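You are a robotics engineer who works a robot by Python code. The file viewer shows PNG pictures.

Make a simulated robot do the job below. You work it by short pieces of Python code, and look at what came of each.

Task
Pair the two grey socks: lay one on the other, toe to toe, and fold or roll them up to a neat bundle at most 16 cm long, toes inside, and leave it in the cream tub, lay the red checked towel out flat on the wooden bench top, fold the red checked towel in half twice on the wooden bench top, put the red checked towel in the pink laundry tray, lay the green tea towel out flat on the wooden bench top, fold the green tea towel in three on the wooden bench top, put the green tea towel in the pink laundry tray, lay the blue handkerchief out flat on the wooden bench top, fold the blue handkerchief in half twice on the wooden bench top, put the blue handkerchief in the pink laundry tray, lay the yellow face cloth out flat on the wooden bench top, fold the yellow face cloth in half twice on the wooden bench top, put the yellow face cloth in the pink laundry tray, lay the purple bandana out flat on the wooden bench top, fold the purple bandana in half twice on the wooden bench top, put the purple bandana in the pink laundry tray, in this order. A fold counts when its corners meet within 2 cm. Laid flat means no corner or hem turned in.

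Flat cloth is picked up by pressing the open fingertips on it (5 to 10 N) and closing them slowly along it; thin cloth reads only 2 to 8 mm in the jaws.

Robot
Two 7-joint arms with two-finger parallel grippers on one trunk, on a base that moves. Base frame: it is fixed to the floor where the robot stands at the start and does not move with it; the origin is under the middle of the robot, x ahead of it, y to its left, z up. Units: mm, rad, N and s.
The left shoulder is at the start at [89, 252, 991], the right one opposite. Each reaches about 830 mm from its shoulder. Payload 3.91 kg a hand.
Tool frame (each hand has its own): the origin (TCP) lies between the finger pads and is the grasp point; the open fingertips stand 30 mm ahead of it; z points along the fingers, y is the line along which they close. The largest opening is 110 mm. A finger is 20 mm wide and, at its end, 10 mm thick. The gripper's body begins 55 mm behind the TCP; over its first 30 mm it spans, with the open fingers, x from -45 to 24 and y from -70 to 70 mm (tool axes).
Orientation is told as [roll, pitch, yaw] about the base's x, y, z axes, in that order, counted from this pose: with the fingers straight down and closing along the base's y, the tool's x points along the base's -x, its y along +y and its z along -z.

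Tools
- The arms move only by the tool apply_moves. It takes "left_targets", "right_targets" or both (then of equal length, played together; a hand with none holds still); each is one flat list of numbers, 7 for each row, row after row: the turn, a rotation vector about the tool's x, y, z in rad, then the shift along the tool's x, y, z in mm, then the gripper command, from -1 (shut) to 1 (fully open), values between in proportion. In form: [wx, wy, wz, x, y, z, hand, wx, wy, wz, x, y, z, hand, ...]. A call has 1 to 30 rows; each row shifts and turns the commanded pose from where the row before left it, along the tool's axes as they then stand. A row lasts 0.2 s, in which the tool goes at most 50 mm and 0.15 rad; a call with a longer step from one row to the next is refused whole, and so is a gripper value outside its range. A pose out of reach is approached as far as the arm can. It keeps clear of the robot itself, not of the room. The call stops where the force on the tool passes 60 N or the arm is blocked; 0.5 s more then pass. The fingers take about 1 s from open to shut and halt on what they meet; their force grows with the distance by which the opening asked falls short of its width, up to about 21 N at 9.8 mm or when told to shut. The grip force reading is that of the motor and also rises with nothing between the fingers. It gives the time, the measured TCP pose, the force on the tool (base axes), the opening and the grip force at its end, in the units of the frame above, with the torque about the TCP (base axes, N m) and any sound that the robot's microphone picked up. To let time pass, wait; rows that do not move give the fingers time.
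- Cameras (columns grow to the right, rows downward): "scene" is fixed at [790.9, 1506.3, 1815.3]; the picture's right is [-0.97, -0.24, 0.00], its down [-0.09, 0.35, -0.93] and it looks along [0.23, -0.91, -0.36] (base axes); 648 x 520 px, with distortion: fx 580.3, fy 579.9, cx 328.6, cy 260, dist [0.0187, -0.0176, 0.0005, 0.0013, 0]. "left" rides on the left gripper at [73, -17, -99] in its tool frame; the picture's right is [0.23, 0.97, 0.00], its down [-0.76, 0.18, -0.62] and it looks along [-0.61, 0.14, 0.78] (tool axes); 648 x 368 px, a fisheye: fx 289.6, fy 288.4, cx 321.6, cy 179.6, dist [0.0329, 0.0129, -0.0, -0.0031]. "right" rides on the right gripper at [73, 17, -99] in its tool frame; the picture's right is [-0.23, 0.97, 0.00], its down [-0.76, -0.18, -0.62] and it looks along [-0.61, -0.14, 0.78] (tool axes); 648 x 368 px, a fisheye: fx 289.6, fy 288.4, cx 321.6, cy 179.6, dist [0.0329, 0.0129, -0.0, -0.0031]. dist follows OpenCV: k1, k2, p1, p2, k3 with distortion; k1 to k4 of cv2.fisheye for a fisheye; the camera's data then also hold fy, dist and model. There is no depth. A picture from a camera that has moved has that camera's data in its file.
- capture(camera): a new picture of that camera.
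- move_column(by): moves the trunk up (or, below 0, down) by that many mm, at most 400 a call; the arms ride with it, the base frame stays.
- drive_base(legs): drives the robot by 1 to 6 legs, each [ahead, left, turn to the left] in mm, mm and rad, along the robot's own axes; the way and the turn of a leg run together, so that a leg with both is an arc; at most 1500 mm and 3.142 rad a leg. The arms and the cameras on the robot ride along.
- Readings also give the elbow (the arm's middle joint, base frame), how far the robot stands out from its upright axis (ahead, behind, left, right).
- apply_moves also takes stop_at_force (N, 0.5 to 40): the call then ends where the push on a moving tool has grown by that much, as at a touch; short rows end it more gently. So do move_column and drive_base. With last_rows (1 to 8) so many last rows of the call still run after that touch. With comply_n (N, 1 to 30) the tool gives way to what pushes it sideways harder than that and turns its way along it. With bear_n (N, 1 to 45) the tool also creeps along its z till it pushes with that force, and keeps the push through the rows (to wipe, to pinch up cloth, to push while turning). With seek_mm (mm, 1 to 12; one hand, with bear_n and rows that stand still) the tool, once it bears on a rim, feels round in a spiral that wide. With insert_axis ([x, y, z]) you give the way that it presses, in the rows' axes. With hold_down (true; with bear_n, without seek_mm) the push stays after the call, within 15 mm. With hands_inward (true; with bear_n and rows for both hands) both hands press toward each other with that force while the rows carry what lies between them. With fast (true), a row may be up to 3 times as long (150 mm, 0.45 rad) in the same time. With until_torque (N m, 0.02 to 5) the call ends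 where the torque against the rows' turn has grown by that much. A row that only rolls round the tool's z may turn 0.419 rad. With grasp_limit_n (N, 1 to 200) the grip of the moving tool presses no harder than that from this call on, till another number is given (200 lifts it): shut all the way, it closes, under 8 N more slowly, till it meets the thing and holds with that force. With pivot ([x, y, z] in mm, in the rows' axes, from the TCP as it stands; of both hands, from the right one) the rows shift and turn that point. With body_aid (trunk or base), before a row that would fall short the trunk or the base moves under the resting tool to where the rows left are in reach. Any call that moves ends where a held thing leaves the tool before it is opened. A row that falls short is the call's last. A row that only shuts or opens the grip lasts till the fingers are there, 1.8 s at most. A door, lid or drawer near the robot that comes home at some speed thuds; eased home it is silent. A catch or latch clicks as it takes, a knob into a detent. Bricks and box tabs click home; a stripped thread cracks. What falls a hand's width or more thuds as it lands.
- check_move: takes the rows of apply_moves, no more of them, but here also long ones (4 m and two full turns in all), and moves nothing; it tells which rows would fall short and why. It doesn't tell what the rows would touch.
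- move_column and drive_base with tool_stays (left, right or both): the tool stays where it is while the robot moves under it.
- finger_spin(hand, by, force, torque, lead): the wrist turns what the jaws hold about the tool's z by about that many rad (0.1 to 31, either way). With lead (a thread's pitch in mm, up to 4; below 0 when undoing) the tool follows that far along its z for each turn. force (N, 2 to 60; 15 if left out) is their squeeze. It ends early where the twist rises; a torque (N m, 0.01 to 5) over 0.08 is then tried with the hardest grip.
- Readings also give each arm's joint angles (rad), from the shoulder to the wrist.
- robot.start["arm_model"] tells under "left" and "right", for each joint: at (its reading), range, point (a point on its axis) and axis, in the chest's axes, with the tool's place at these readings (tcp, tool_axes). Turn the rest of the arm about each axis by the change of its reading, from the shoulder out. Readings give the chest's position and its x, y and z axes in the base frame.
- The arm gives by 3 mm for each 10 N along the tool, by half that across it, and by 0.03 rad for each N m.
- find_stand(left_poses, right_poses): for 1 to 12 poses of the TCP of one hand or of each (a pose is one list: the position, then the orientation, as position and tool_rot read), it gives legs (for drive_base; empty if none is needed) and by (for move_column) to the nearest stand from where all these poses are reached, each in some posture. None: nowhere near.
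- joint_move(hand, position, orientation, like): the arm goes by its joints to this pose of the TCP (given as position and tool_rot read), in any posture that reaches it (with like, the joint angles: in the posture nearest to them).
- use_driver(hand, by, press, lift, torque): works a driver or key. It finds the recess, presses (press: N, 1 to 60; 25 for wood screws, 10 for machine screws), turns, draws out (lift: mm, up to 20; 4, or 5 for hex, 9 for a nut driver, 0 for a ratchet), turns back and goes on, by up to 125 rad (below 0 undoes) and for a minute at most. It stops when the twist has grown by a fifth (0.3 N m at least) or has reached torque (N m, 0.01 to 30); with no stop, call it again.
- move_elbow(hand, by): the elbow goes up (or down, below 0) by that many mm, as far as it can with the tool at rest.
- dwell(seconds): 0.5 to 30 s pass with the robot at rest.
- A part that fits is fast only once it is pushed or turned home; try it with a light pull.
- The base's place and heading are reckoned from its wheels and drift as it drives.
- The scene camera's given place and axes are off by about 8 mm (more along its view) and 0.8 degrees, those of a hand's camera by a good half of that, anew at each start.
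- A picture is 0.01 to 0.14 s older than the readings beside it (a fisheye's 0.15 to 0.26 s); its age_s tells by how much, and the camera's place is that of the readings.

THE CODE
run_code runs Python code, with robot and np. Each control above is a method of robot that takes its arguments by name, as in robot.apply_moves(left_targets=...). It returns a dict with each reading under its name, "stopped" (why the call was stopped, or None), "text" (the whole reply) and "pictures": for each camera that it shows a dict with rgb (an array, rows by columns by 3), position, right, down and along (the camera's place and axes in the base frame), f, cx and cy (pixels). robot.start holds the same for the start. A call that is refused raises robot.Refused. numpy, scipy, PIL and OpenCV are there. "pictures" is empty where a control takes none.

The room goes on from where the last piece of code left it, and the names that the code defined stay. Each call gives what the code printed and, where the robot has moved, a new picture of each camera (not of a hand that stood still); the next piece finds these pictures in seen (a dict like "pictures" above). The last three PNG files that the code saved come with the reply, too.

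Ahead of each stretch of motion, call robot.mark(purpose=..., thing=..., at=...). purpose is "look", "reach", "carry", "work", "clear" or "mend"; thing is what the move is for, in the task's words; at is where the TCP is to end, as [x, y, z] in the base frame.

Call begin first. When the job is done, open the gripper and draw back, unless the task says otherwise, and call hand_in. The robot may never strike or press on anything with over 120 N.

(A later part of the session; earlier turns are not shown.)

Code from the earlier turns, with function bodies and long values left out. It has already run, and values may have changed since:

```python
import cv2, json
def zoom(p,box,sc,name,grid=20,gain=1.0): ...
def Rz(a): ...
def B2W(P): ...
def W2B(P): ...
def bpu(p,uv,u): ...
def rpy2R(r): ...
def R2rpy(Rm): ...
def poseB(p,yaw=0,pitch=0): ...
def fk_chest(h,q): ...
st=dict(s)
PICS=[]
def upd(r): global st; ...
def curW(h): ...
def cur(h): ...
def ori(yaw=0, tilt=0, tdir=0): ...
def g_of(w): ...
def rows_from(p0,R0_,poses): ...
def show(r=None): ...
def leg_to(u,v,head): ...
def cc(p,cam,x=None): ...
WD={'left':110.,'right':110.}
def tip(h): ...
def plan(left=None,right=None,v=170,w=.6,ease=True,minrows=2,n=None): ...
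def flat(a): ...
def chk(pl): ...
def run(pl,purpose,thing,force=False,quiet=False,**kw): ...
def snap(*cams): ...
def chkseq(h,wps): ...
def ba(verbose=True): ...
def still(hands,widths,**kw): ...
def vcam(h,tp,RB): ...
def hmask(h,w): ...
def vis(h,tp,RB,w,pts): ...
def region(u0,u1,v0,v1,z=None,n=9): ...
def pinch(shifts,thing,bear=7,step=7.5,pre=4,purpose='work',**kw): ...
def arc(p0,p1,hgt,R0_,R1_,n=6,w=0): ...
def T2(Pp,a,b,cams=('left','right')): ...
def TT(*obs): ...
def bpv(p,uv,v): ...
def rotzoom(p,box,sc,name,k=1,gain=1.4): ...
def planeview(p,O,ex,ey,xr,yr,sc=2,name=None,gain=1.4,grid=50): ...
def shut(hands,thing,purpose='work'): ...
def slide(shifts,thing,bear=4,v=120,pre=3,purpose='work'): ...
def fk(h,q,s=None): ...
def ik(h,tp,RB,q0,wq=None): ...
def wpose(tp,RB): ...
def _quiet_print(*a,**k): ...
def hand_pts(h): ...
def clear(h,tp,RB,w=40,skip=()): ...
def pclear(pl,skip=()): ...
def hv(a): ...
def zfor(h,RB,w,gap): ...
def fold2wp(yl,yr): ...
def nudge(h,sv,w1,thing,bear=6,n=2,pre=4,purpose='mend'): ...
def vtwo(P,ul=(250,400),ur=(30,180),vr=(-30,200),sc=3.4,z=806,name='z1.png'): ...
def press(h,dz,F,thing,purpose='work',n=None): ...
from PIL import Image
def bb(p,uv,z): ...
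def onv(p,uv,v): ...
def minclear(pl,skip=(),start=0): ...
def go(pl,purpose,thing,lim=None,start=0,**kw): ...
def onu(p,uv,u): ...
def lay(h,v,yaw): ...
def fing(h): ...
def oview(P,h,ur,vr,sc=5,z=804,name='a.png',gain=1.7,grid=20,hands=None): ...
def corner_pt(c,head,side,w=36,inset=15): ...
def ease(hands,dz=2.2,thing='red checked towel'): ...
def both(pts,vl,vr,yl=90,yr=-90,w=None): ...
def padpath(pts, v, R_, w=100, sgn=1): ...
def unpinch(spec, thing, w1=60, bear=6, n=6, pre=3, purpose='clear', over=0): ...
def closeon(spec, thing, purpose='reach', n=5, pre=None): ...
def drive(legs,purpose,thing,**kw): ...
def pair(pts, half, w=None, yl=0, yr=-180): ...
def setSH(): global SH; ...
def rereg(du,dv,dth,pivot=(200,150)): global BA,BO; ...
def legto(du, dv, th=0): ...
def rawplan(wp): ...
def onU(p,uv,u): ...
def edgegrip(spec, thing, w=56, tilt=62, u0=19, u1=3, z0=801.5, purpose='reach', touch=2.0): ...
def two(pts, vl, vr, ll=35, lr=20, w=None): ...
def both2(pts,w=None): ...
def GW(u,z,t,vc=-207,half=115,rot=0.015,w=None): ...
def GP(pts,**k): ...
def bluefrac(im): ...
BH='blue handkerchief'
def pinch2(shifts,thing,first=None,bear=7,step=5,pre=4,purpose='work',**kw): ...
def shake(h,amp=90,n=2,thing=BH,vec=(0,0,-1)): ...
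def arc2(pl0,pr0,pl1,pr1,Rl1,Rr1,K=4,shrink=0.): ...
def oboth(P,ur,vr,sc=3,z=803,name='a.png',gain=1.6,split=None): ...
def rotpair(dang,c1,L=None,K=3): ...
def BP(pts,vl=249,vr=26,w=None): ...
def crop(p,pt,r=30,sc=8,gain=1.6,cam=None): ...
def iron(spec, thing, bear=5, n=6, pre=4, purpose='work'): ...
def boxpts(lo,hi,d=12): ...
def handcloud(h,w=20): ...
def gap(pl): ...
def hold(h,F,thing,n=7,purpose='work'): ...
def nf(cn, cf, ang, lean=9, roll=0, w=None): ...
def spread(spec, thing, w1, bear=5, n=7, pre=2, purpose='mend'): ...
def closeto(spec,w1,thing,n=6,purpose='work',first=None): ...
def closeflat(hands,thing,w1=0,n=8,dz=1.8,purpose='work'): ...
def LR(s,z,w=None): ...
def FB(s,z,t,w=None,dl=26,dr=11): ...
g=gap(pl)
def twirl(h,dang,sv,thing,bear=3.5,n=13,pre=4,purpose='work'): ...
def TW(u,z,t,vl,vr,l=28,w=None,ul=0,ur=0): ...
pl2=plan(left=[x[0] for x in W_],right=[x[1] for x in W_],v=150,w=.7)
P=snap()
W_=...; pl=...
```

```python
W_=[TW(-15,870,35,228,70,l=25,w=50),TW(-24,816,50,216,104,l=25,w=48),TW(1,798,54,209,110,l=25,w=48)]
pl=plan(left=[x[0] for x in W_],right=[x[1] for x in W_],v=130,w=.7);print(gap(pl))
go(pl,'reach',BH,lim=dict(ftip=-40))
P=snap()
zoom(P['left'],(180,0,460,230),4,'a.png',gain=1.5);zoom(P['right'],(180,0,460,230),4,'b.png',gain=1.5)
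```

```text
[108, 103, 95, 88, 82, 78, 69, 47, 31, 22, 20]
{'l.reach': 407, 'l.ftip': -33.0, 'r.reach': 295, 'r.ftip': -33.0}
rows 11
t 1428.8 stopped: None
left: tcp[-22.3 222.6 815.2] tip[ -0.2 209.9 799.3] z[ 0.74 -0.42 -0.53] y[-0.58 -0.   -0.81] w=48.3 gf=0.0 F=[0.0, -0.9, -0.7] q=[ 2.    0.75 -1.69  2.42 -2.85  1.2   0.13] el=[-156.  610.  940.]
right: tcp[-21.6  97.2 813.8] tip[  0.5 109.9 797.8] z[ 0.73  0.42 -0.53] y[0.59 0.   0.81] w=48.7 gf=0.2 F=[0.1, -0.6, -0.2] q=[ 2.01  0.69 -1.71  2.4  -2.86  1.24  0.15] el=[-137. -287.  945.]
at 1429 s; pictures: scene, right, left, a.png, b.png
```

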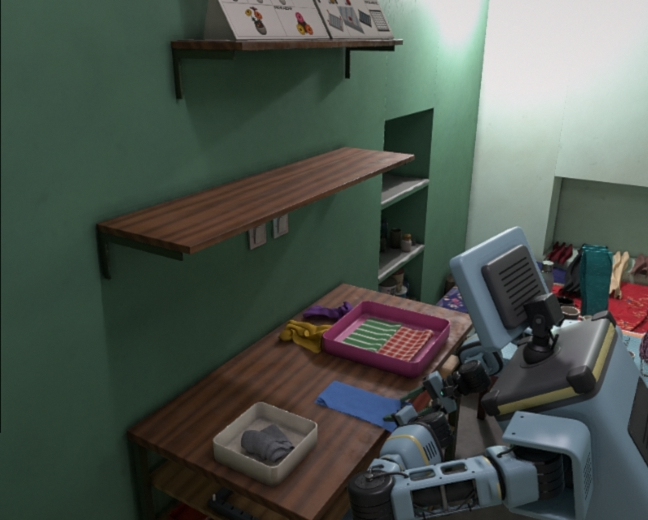

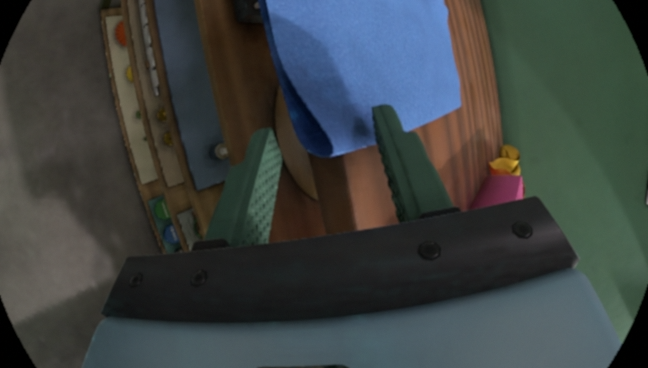

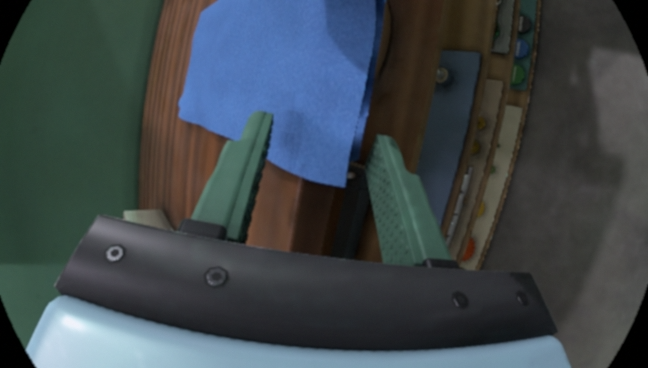

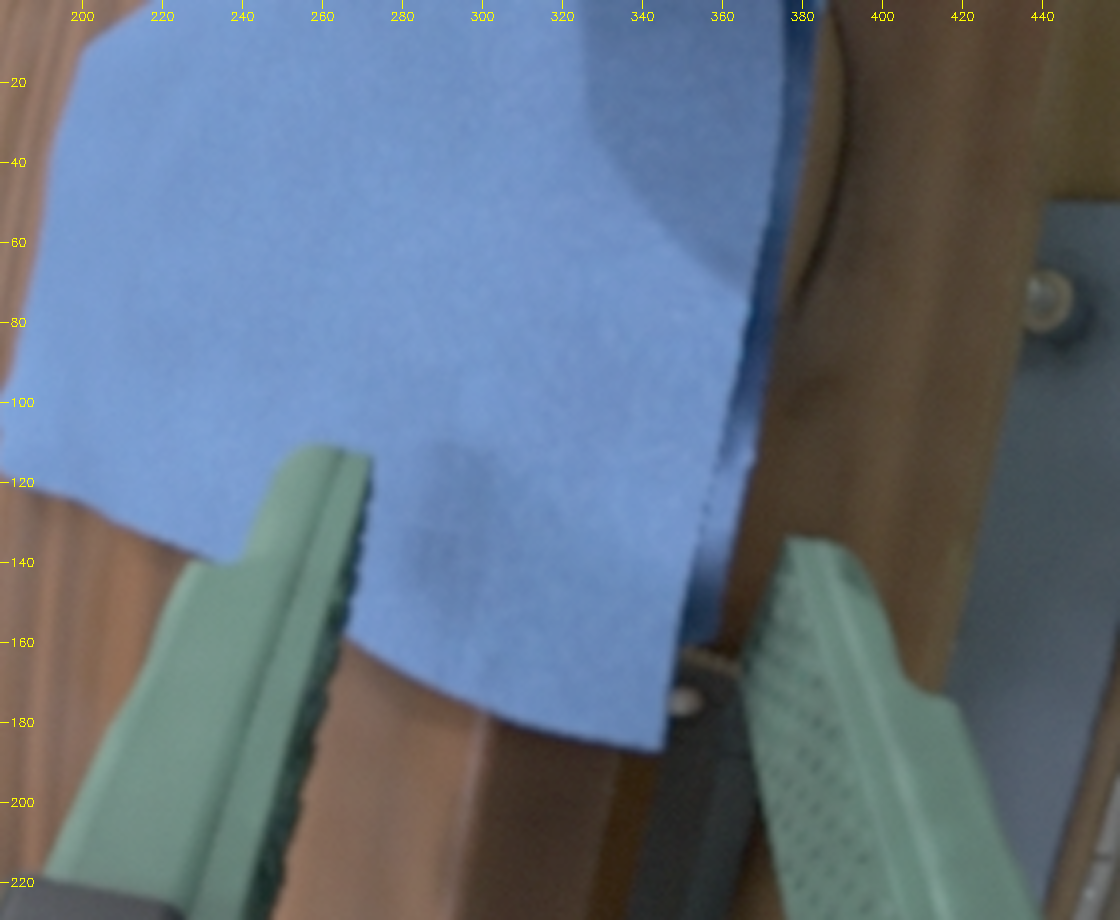

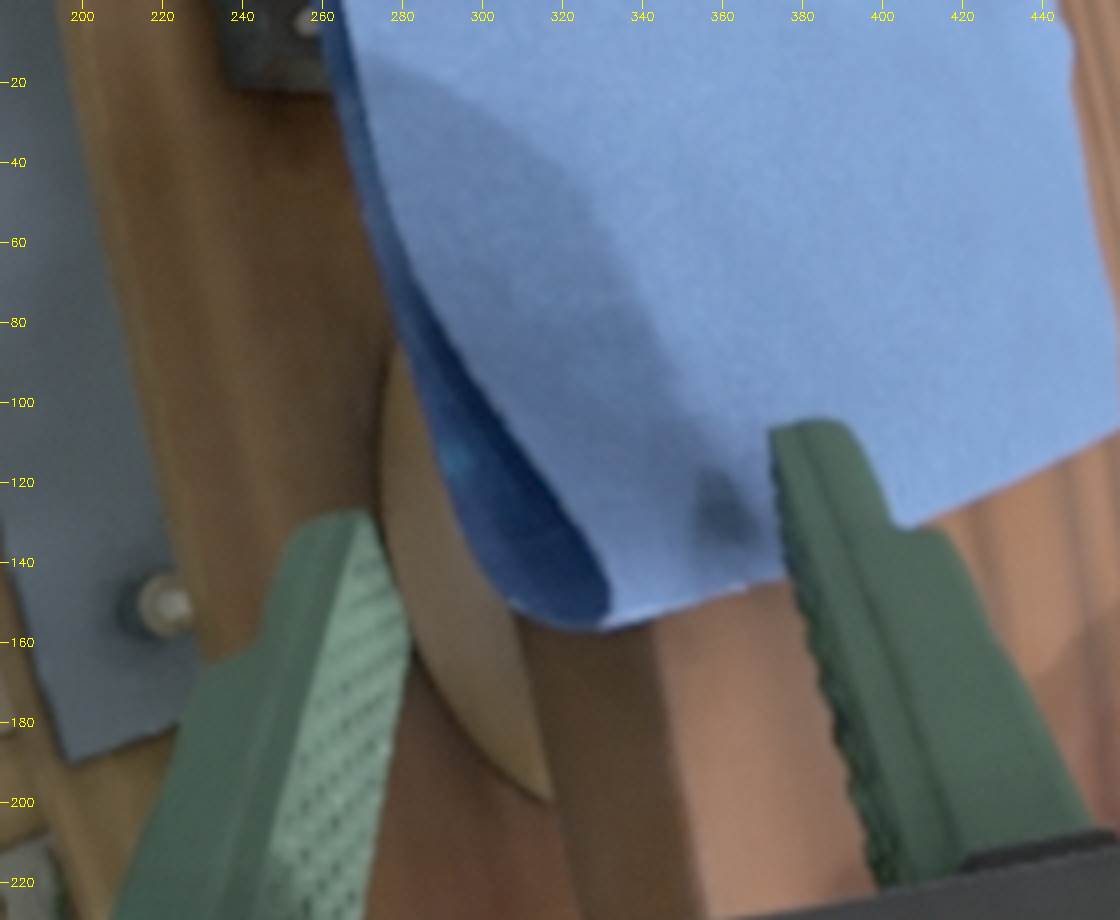

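```python
closeon({'left':(4,1.5,3),'right':(3.5,-1,4)},BH,n=4)
if 1.5<st['left_width']<6 and 1.5<st['right_width']<6:
    vl,vr=tip('left')[1],tip('right')[1]
    W_=[TW(6,825,50,vl,vr,l=25),TW(45,880,36,vl,vr,l=25),TW(115,905,20,vl-1,vr-1,l=25),TW(175,878,12,vl-2,vr-2,l=25),TW(205,842,9,vl-2,vr-2,l=25)]
    pl=plan(left=[x[0] for x in W_],right=[x[1] for x in W_],v=120,w=.6);print(gap(pl))
    go(pl,'work',BH,lim=dict(ftip=-40))
P=snap()
oboth(P,(60,300),(50,270),sc=4,z=803,name='a.png')
```

```text
t 1435.2 stopped: None
left: tcp[-18.1 222.  820.8] tip[  4.  209.3 805. ] z[ 0.74 -0.43 -0.53] y[-0.58 -0.   -0.81] w=2.8 gf=10.5 F=[-0.9, -0.9, 5.3] q=[ 2.01  0.75 -1.68  2.42 -2.83  1.19  0.12] el=[-154.  613.  944.]
right: tcp[-18.   96.4 821.3] tip[  4.1 109.2 805.6] z[ 0.74  0.42 -0.52] y[ 0.58 -0.01  0.81] w=2.5 gf=21.2 F=[0.7, -0.5, 4.8] q=[ 2.02  0.7  -1.69  2.4  -2.84  1.23  0.15] el=[-138. -290.  944.]
[21, 21, 21, 21, 21, 21, 21, 21, 21, 21, 21, 21, 21]
{'l.reach': 592, 'l.ftip': 0.3, 'r.reach': 591, 'r.ftip': 0.6}
rows 13
t 1438.8 stopped: None
left: tcp[202.  221.8 866.3] tip[206.3 209.1 839.4] z[ 0.14 -0.42 -0.9 ] y[-0.99 -0.   -0.16] w=2.5 gf=9.9 F=[-0.6, -1.9, -1.2] q=[ 2.2   0.27 -1.42  0.95 -1.4   1.31 -0.96] el=[ -85.  467. 1000.]
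right: tcp[199.5  95.  862.8] tip[203.6 107.6 835.9] z[ 0.14  0.42 -0.9 ] y[ 0.99 -0.    0.15] w=2.4 gf=21.3 F=[0.3, 1.6, 1.0] q=[ 2.19  0.26 -1.41  0.96 -1.42  1.31 -0.93] el=[ -80. -156.  998.]
at 1439 s; pictures: scene, right, left, a.png
```

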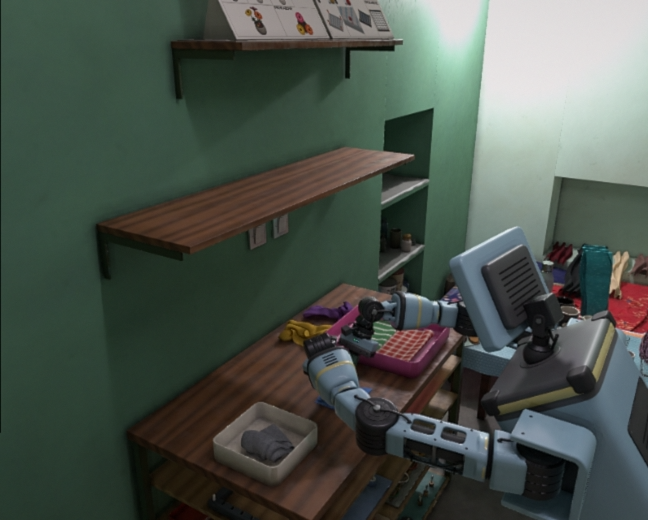

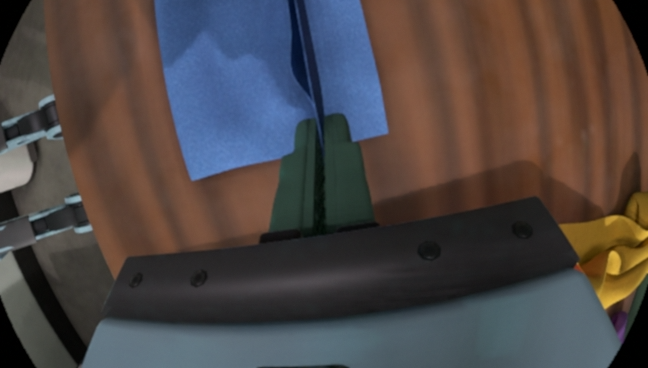

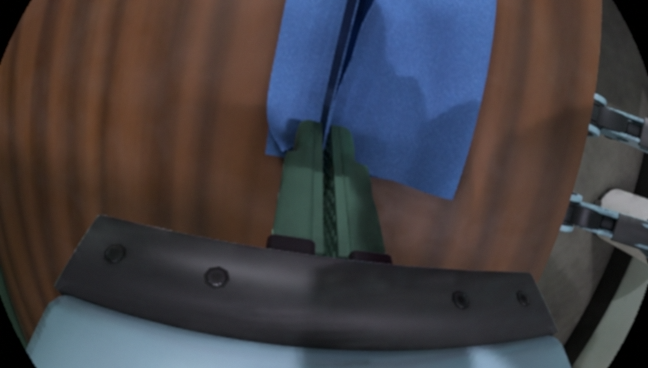

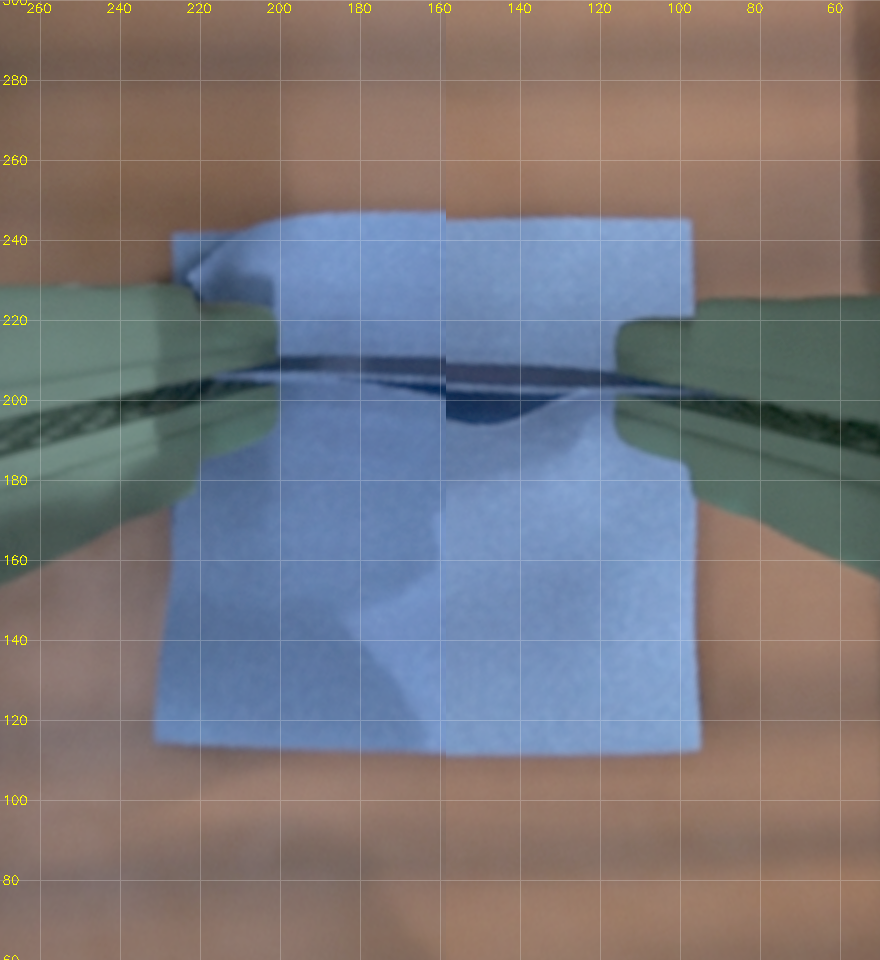

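```python
W_=[TW(215,817,8,208.5,109,l=25),TW(222,817,9,208.5,109,l=25,w=18),TW(248,820,16,209,108,l=25,w=22),TW(245,850,16,215,100,l=25,w=26),TW(190,890,14,225,92,l=22,w=30)]
pl=plan(left=[x[0] for x in W_],right=[x[1] for x in W_],v=80,w=.6);print(gap(pl))
go(pl,'work',BH)
P=snap()
oboth(P,(60,300),(50,270),sc=4,z=805,name='a.png')
zoom(P['scene'],(300,340,440,440),7,'c.png',gain=1.5)
```

```text
[21, 20, 20, 21, 22, 29, 36, 38, 39, 40, 40, 39]
{'l.reach': 610, 'l.bench': 56, 'l.ftip': 8.4, 'l.tub': 50, 'r.reach': 609, 'r.bench': 56, 'r.ftip': 8.4, 'r.trayL': 59}
rows 12
t 1442.0 stopped: None
left: tcp[184.  237.3 916.9] tip[190.6 226.  889.9] z[ 0.22 -0.38 -0.9 ] y[-0.97  0.   -0.24] w=29.2 gf=0.1 F=[0.4, -0.2, 0.9] q=[ 2.28  0.37 -1.43  1.15 -1.45  1.33 -0.84] el=[ -92.  499. 1027.]
right: tcp[184.4  81.  917.5] tip[191.   92.3 890.5] z[ 0.22  0.38 -0.9 ] y[0.97 0.   0.24] w=29.7 gf=0.0 F=[0.7, 0.0, -0.9] q=[ 2.28  0.36 -1.41  1.15 -1.47  1.33 -0.82] el=[ -87. -188. 1027.]
at 1442 s; pictures: scene, right, left, a.png, c.png
```

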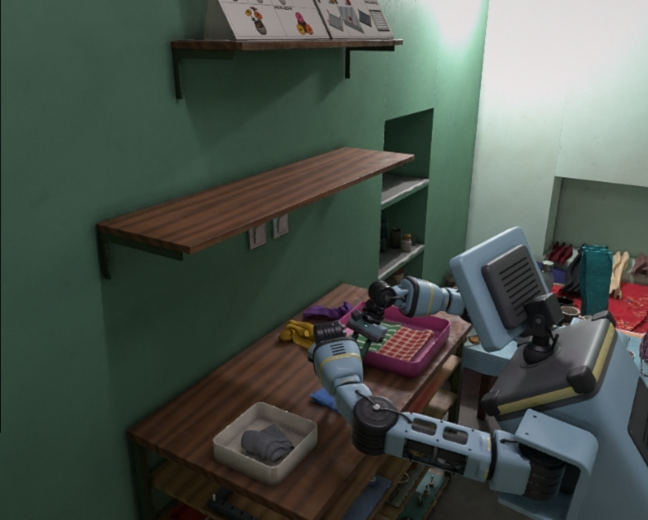

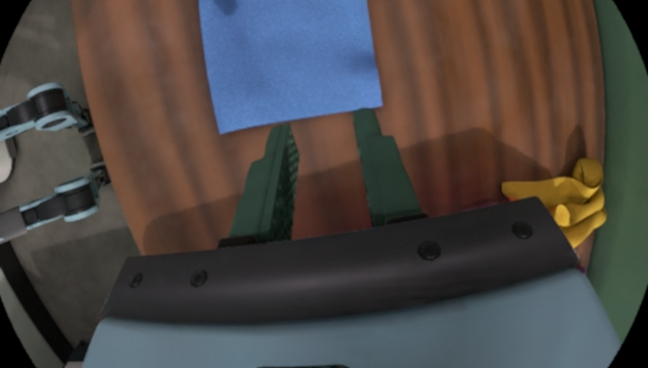

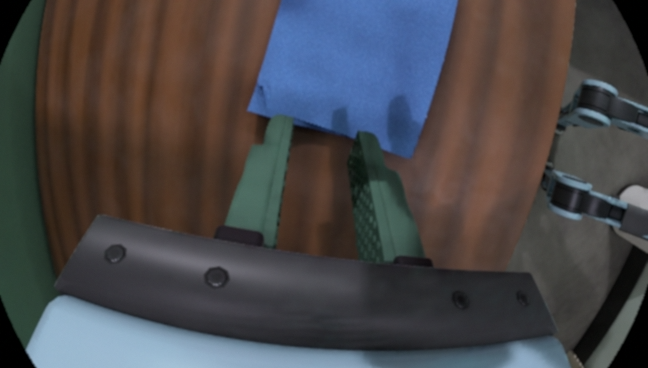

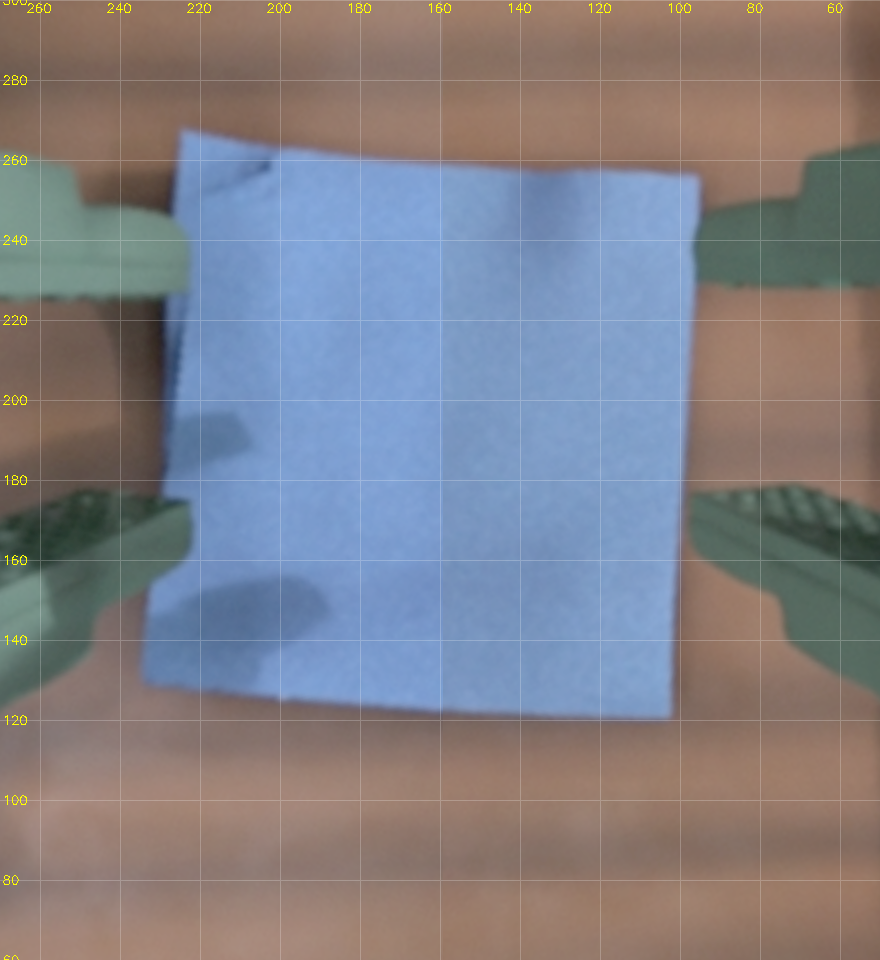

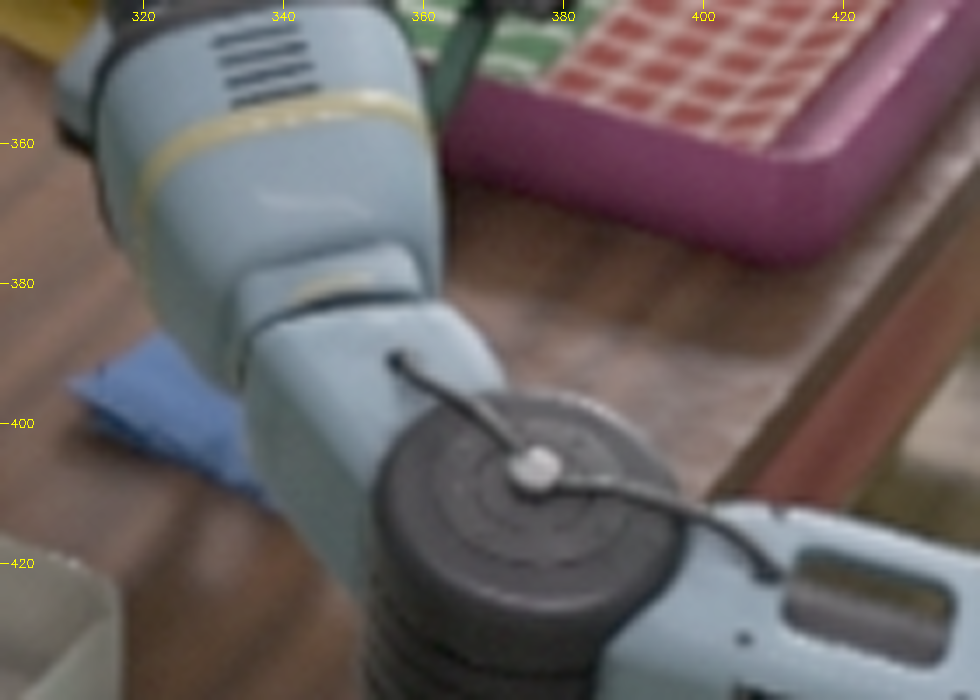

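```python
import inspect
show()
P=snap()
oview(P,'left',(90,310),(60,280),sc=4,z=806,name='a.png')
oview(P,'right',(90,310),(60,280),sc=4,z=806,name='b.png')
ims=[crop(P['left'],(258,215,808),r=36,sc=8,cam='left'),crop(P['right'],(258,215,808),r=36,sc=8,cam='right'),crop(P['scene'],(258,215,808),r=36,sc=8,cam='scene')]
Image.fromarray(np.hstack(ims)).save('c.png')
```

```text
t 1442.0 stopped: None
left: tcp[184.  237.3 916.9] tip[190.6 226.  889.9] z[ 0.22 -0.38 -0.9 ] y[-0.97  0.   -0.24] w=29.2 gf=0.1 F=[0.4, -0.2, 0.9] q=[ 2.28  0.37 -1.43  1.15 -1.45  1.33 -0.84] el=[ -92.  499. 1027.]
right: tcp[184.4  81.  917.5] tip[191.   92.3 890.5] z[ 0.22  0.38 -0.9 ] y[0.97 0.   0.24] w=29.7 gf=0.0 F=[0.7, 0.0, -0.9] q=[ 2.28  0.36 -1.41  1.15 -1.47  1.33 -0.82] el=[ -87. -188. 1027.]
at 1442 s; pictures: a.png, b.png, c.png
```

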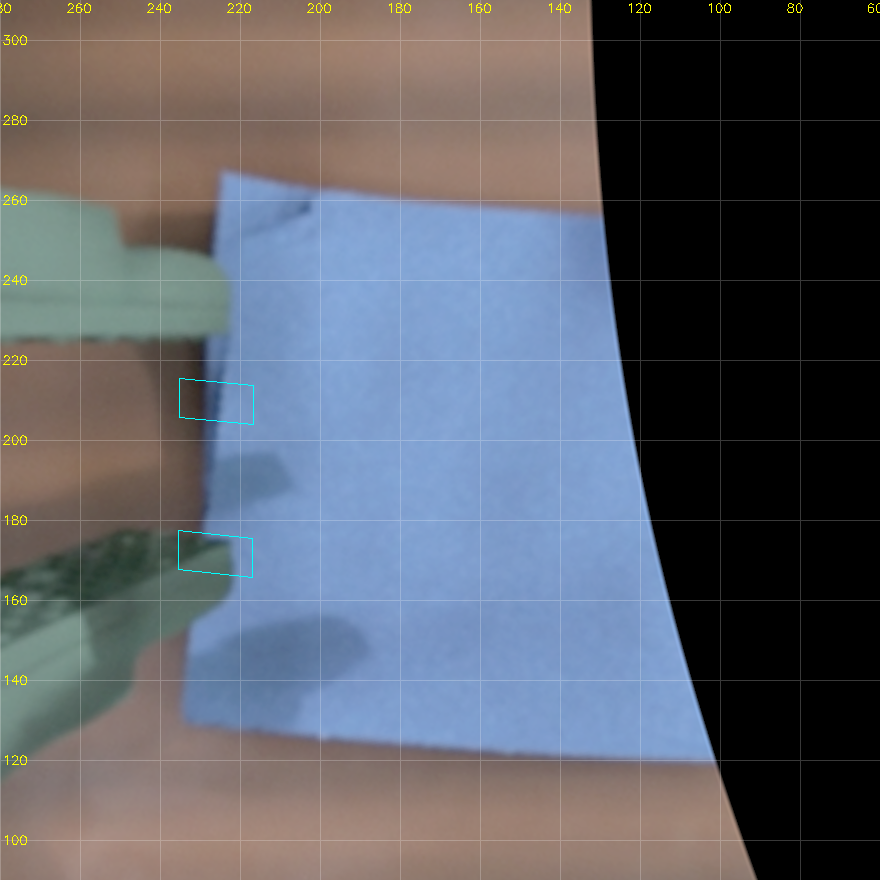

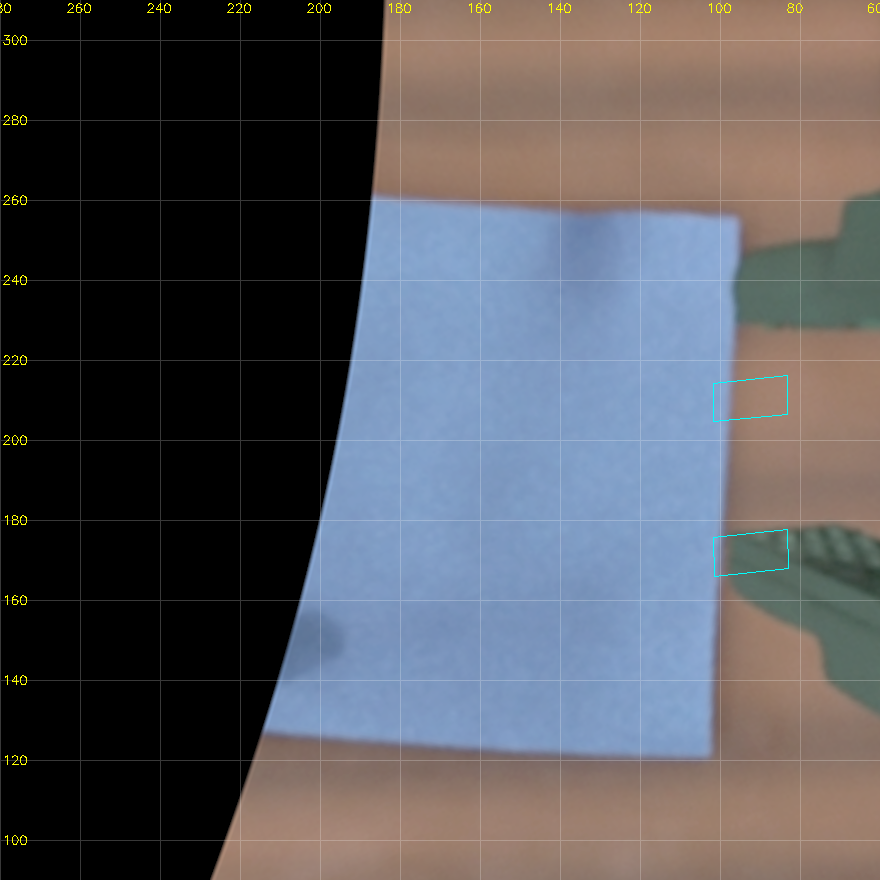

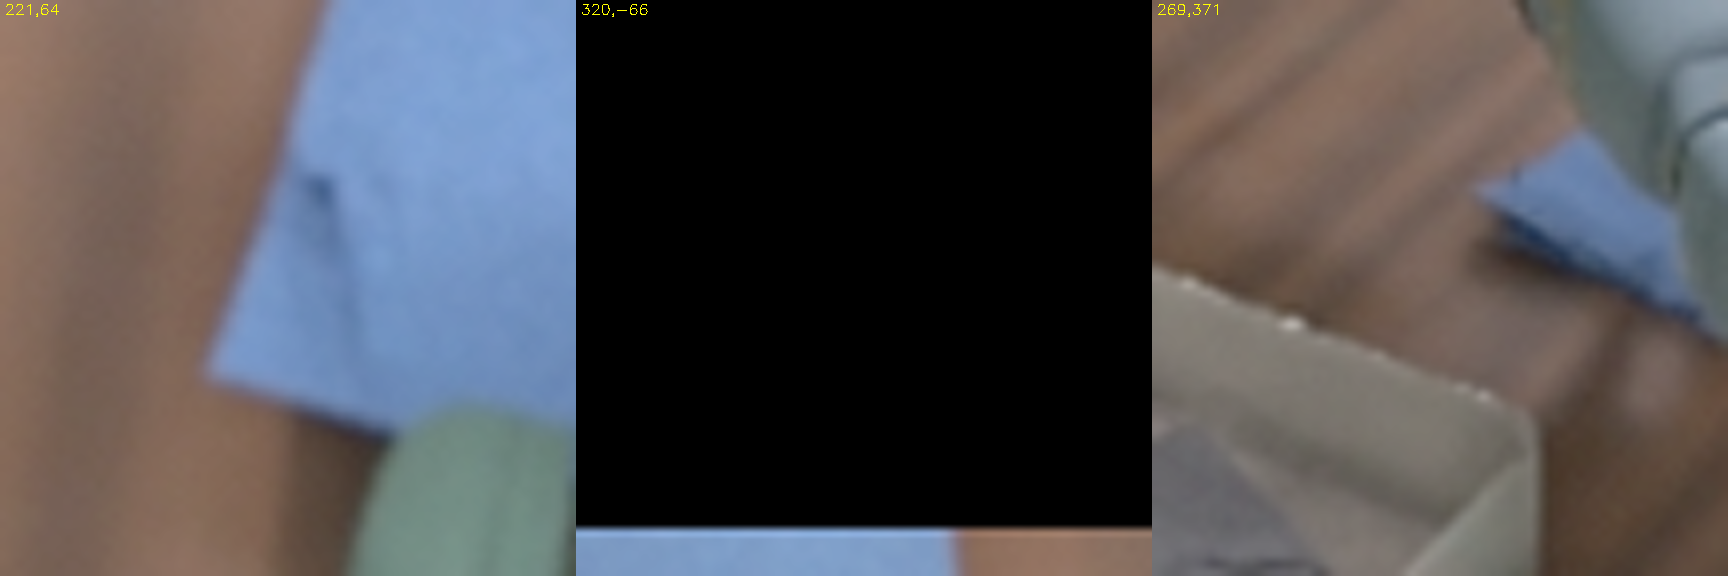

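```python
def stack(cam,n=6):
    ps=[robot.capture(camera=cam)['pictures'][cam] for _ in range(n)]
    p=dict(ps[0]);p['rgb']=np.mean([q['rgb'].astype(float) for q in ps],0);return p
def enh(p,box,sc=12,lo=2,hi=98,ch=2):
    x0,y0,x1,y1=box;im=p['rgb'][y0:y1,x0:x1].astype(np.float32)
    im=cv2.resize(im,None,fx=sc,fy=sc,interpolation=cv2.INTER_CUBIC)
    m=im[...,2]>im[...,0]+10
    g=im[...,ch];a,b=np.percentile(g[m],[lo,hi]) if m.sum()>50 else (g.min(),g.max())
    o=np.clip((im-a*.8)/(b-a*.8),0,1)*255
    return o.astype(np.uint8)
pl_=stack('left');ps_=stack('scene')
Image.fromarray(enh(pl_,(235,70,300,130),sc=14)).save('a.png')
Image.fromarray(enh(ps_,(300,378,350,420),sc=20)).save('b.png')
Image.fromarray(cv2.resize(pl_['rgb'].astype(np.uint8),None,fx=2,fy=2)).save('c.png')
```

```text
at 1442 s; pictures: a.png, b.png, c.png
```

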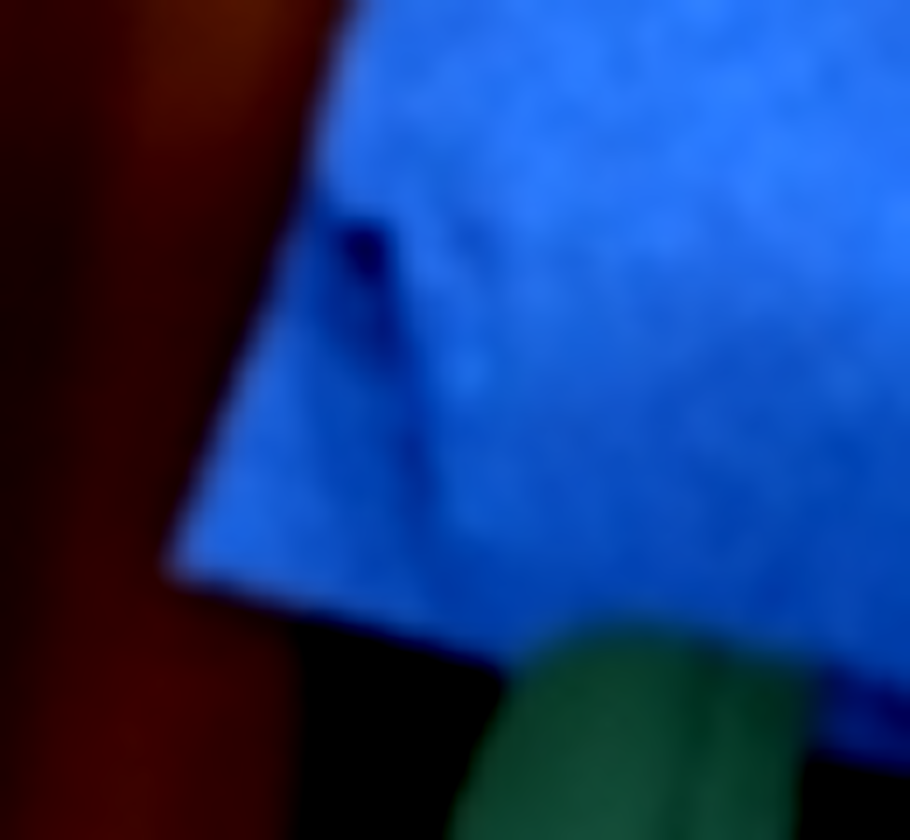

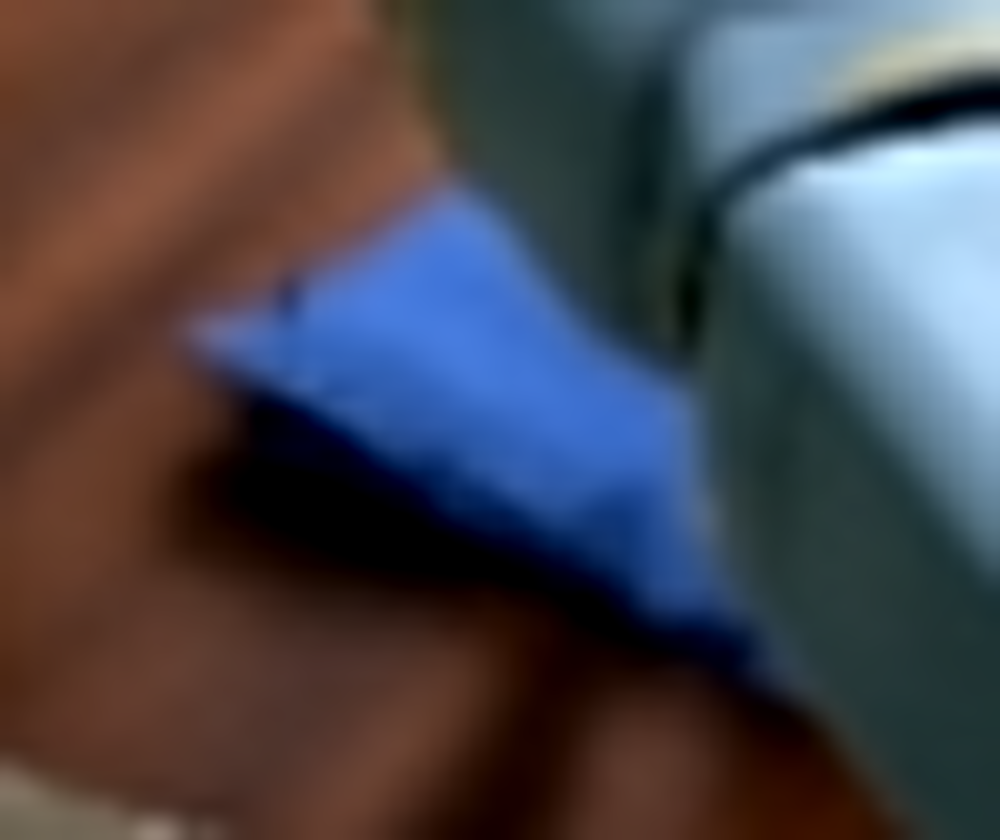

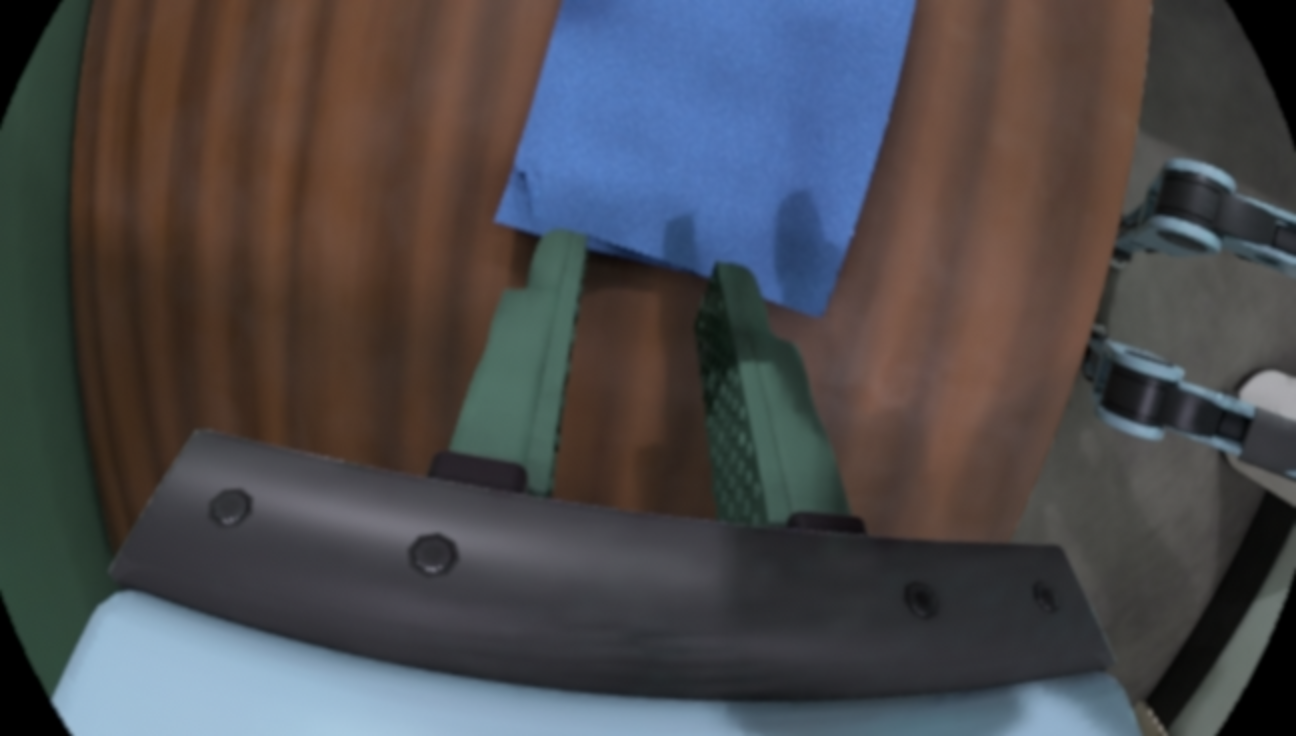

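```python
print(len(PICS))
for i in range(-8,0):
    o,s=PICS[i];print(i,s.get('time_s'),list(o.keys()))
ims=[]
for i in range(-7,-1):
    o,s=PICS[i]
    if 'left' in o:
        im=o['left']['rgb'][40:260,180:460].astype(float);im=255*(im/255)**(1/1.5)
        im=cv2.resize(im.astype(np.uint8),None,fx=2.2,fy=2.2,interpolation=cv2.INTER_CUBIC);cv2.putText(im,str(s.get('time_s')),(5,15),0,.5,(255,255,0),1);ims.append(im)
while len(ims)%3: ims.append(ims[-1]*0)
Image.fromarray(np.vstack([np.hstack(ims[i:i+3]) for i in range(0,len(ims),3)])).save('a.png')
```

```text
384
-8 1412.2 ['left', 'right', 'scene']
-7 1415.1 ['left', 'right', 'scene']
-6 1423.1 ['left', 'right', 'scene']
-5 1426.1 ['left', 'right', 'scene']
-4 1428.8 ['left', 'right', 'scene']
-3 1438.8 ['left', 'right', 'scene']
-2 1442.0 ['left', 'right', 'scene']
-1 1442.0 ['left', 'right', 'scene']
at 1442 s; pictures: a.png
```

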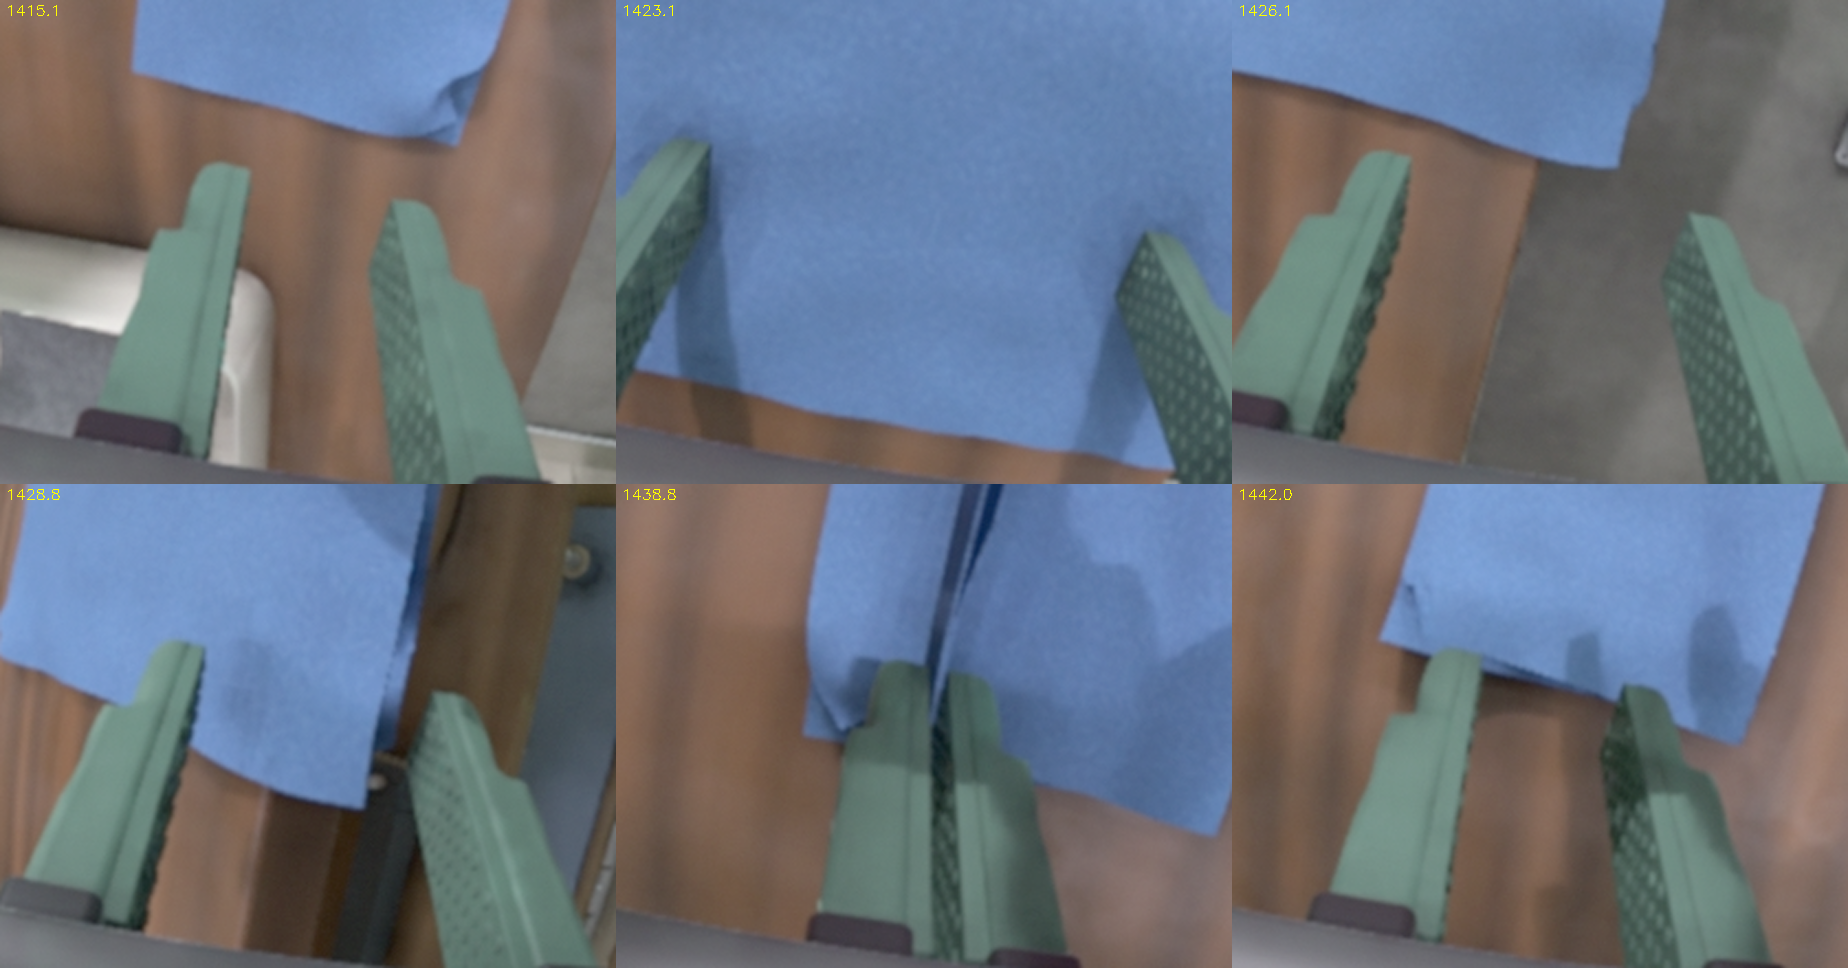

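```python
pl=plan(left=[((215,300,905),ori(90,25,-90),30),((225,335,925),ori(90,28,-90),30)],right=[((192,125,868),ori(-91,8,90),70),((193,164,822),ori(-93,0,0),92)],v=150)
print(gap(pl),minclear(pl));print(chk(pl))
```

```text
[44, 52, 62, 64, 70, 73, 67] {('left', 'reach'): 645, ('left', 'tub'): 45, ('right', 'reach'): 654, ('right', 'ftip'): 21.0}
left hand would fall short: row 6 (row 6: the arm is stretched; short by 8.0 mm and 0.017 rad; no clear posture reaches the last pose from here; it does with the base 100.0 mm ahead and 0.0 to the left; it does with the tool turned by [-0.087, -0.454, 0.244] rad about the base axes; with body_aid the robot looks for a place from which the rows are in reach)
right hand would fall short: row 5, 6, 7 (row 5: the arm would meet the robot's body; short by 15.0 mm and 0.035 rad; no clear posture reaches the last pose from here; it does with the base 100.0 mm ahead and 0.0 to the left; it does with the tool turned by [0.262, -0.454, 0.0] rad about the base axes; with body_aid the robot looks for a place from which the rows are in reach)
at 1442 s; pictures: scene
```

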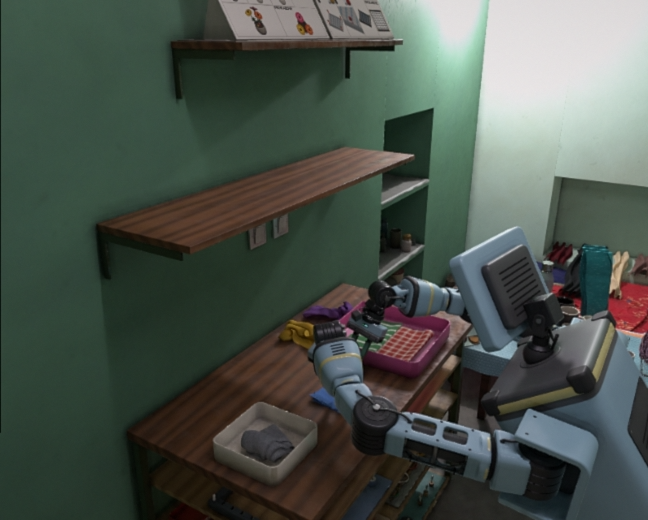

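```python
pl=plan(left=[((192,195,866),ori(45,15,-20),62),((193,164,816),ori(-4,15,-4),92)],right=[((120,60,895),ori(-90,28,35),40),((40,40,890),ori(-90,36,20),46)],v=150,w=.68)
print(gap(pl),minclear(pl));print(chk(pl))
```

```text
[36, 27, 17, 9, 6, 3, 14, 24, 35, 44, 48, 53, 60, 63] {('left', 'reach'): 593, ('left', 'ftip'): 12.4, ('right', 'reach'): 560}
every row is in reach
at 1442 s; pictures: scene
```

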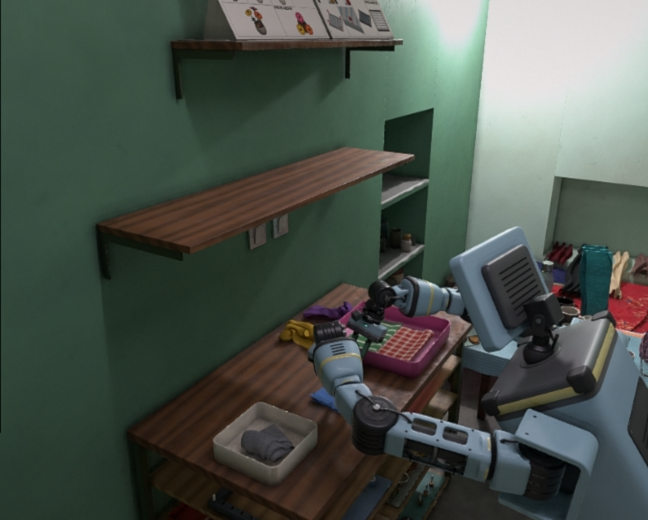

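```python
pl=plan(left=[((192,212,868),ori(45,18,-40),62),((193,164,816),ori(-4,15,-4),92)],right=[((130,5,905),ori(-90,28,50),40),((30,-25,900),ori(-90,36,35),46)],v=150,w=.68)
g_=gap(pl);print(g_)
assert min(g_)>18
go(pl,'reach','blue handkerchief')
P=snap()
oview(P,'left',(90,310),(60,280),sc=4,z=806,name='a.png')
Image.fromarray(crop(P['left'],(255,213,810),r=40,sc=10,cam='left')).save('b.png')
```

```text
[43, 50, 59, 68, 76, 81, 85, 90, 97, 106, 116, 128, 129, 129]
{'l.reach': 593, 'l.ftip': 12.4, 'r.reach': 561, 'r.trayN': 31, 'r.trayL': 28}
rows 14
t 1445.8 stopped: None
left: tcp[184.9 164.7 844.2] tip[192.6 164.3 815.2] z[ 0.26 -0.01 -0.97] y[0.07 1.   0.  ] w=92.1 gf=0.1 F=[-0.1, 0.3, -0.5] q=[ 2.28  0.04 -1.62  0.94 -1.67  1.41 -2.3 ] el=[ -78.  390. 1022.]
right: tcp[ 16.7 -34.5 925.3] tip[ 31.1 -24.6 900.9] z[ 0.48  0.33 -0.81] y[ 0.87 -0.09  0.48] w=45.7 gf=0.1 F=[-0.8, -0.2, -0.2] q=[ 2.26  1.02 -1.36  2.2  -1.75  1.25 -0.35] el=[-212. -367. 1016.]
at 1446 s; pictures: scene, right, left, a.png, b.png
```

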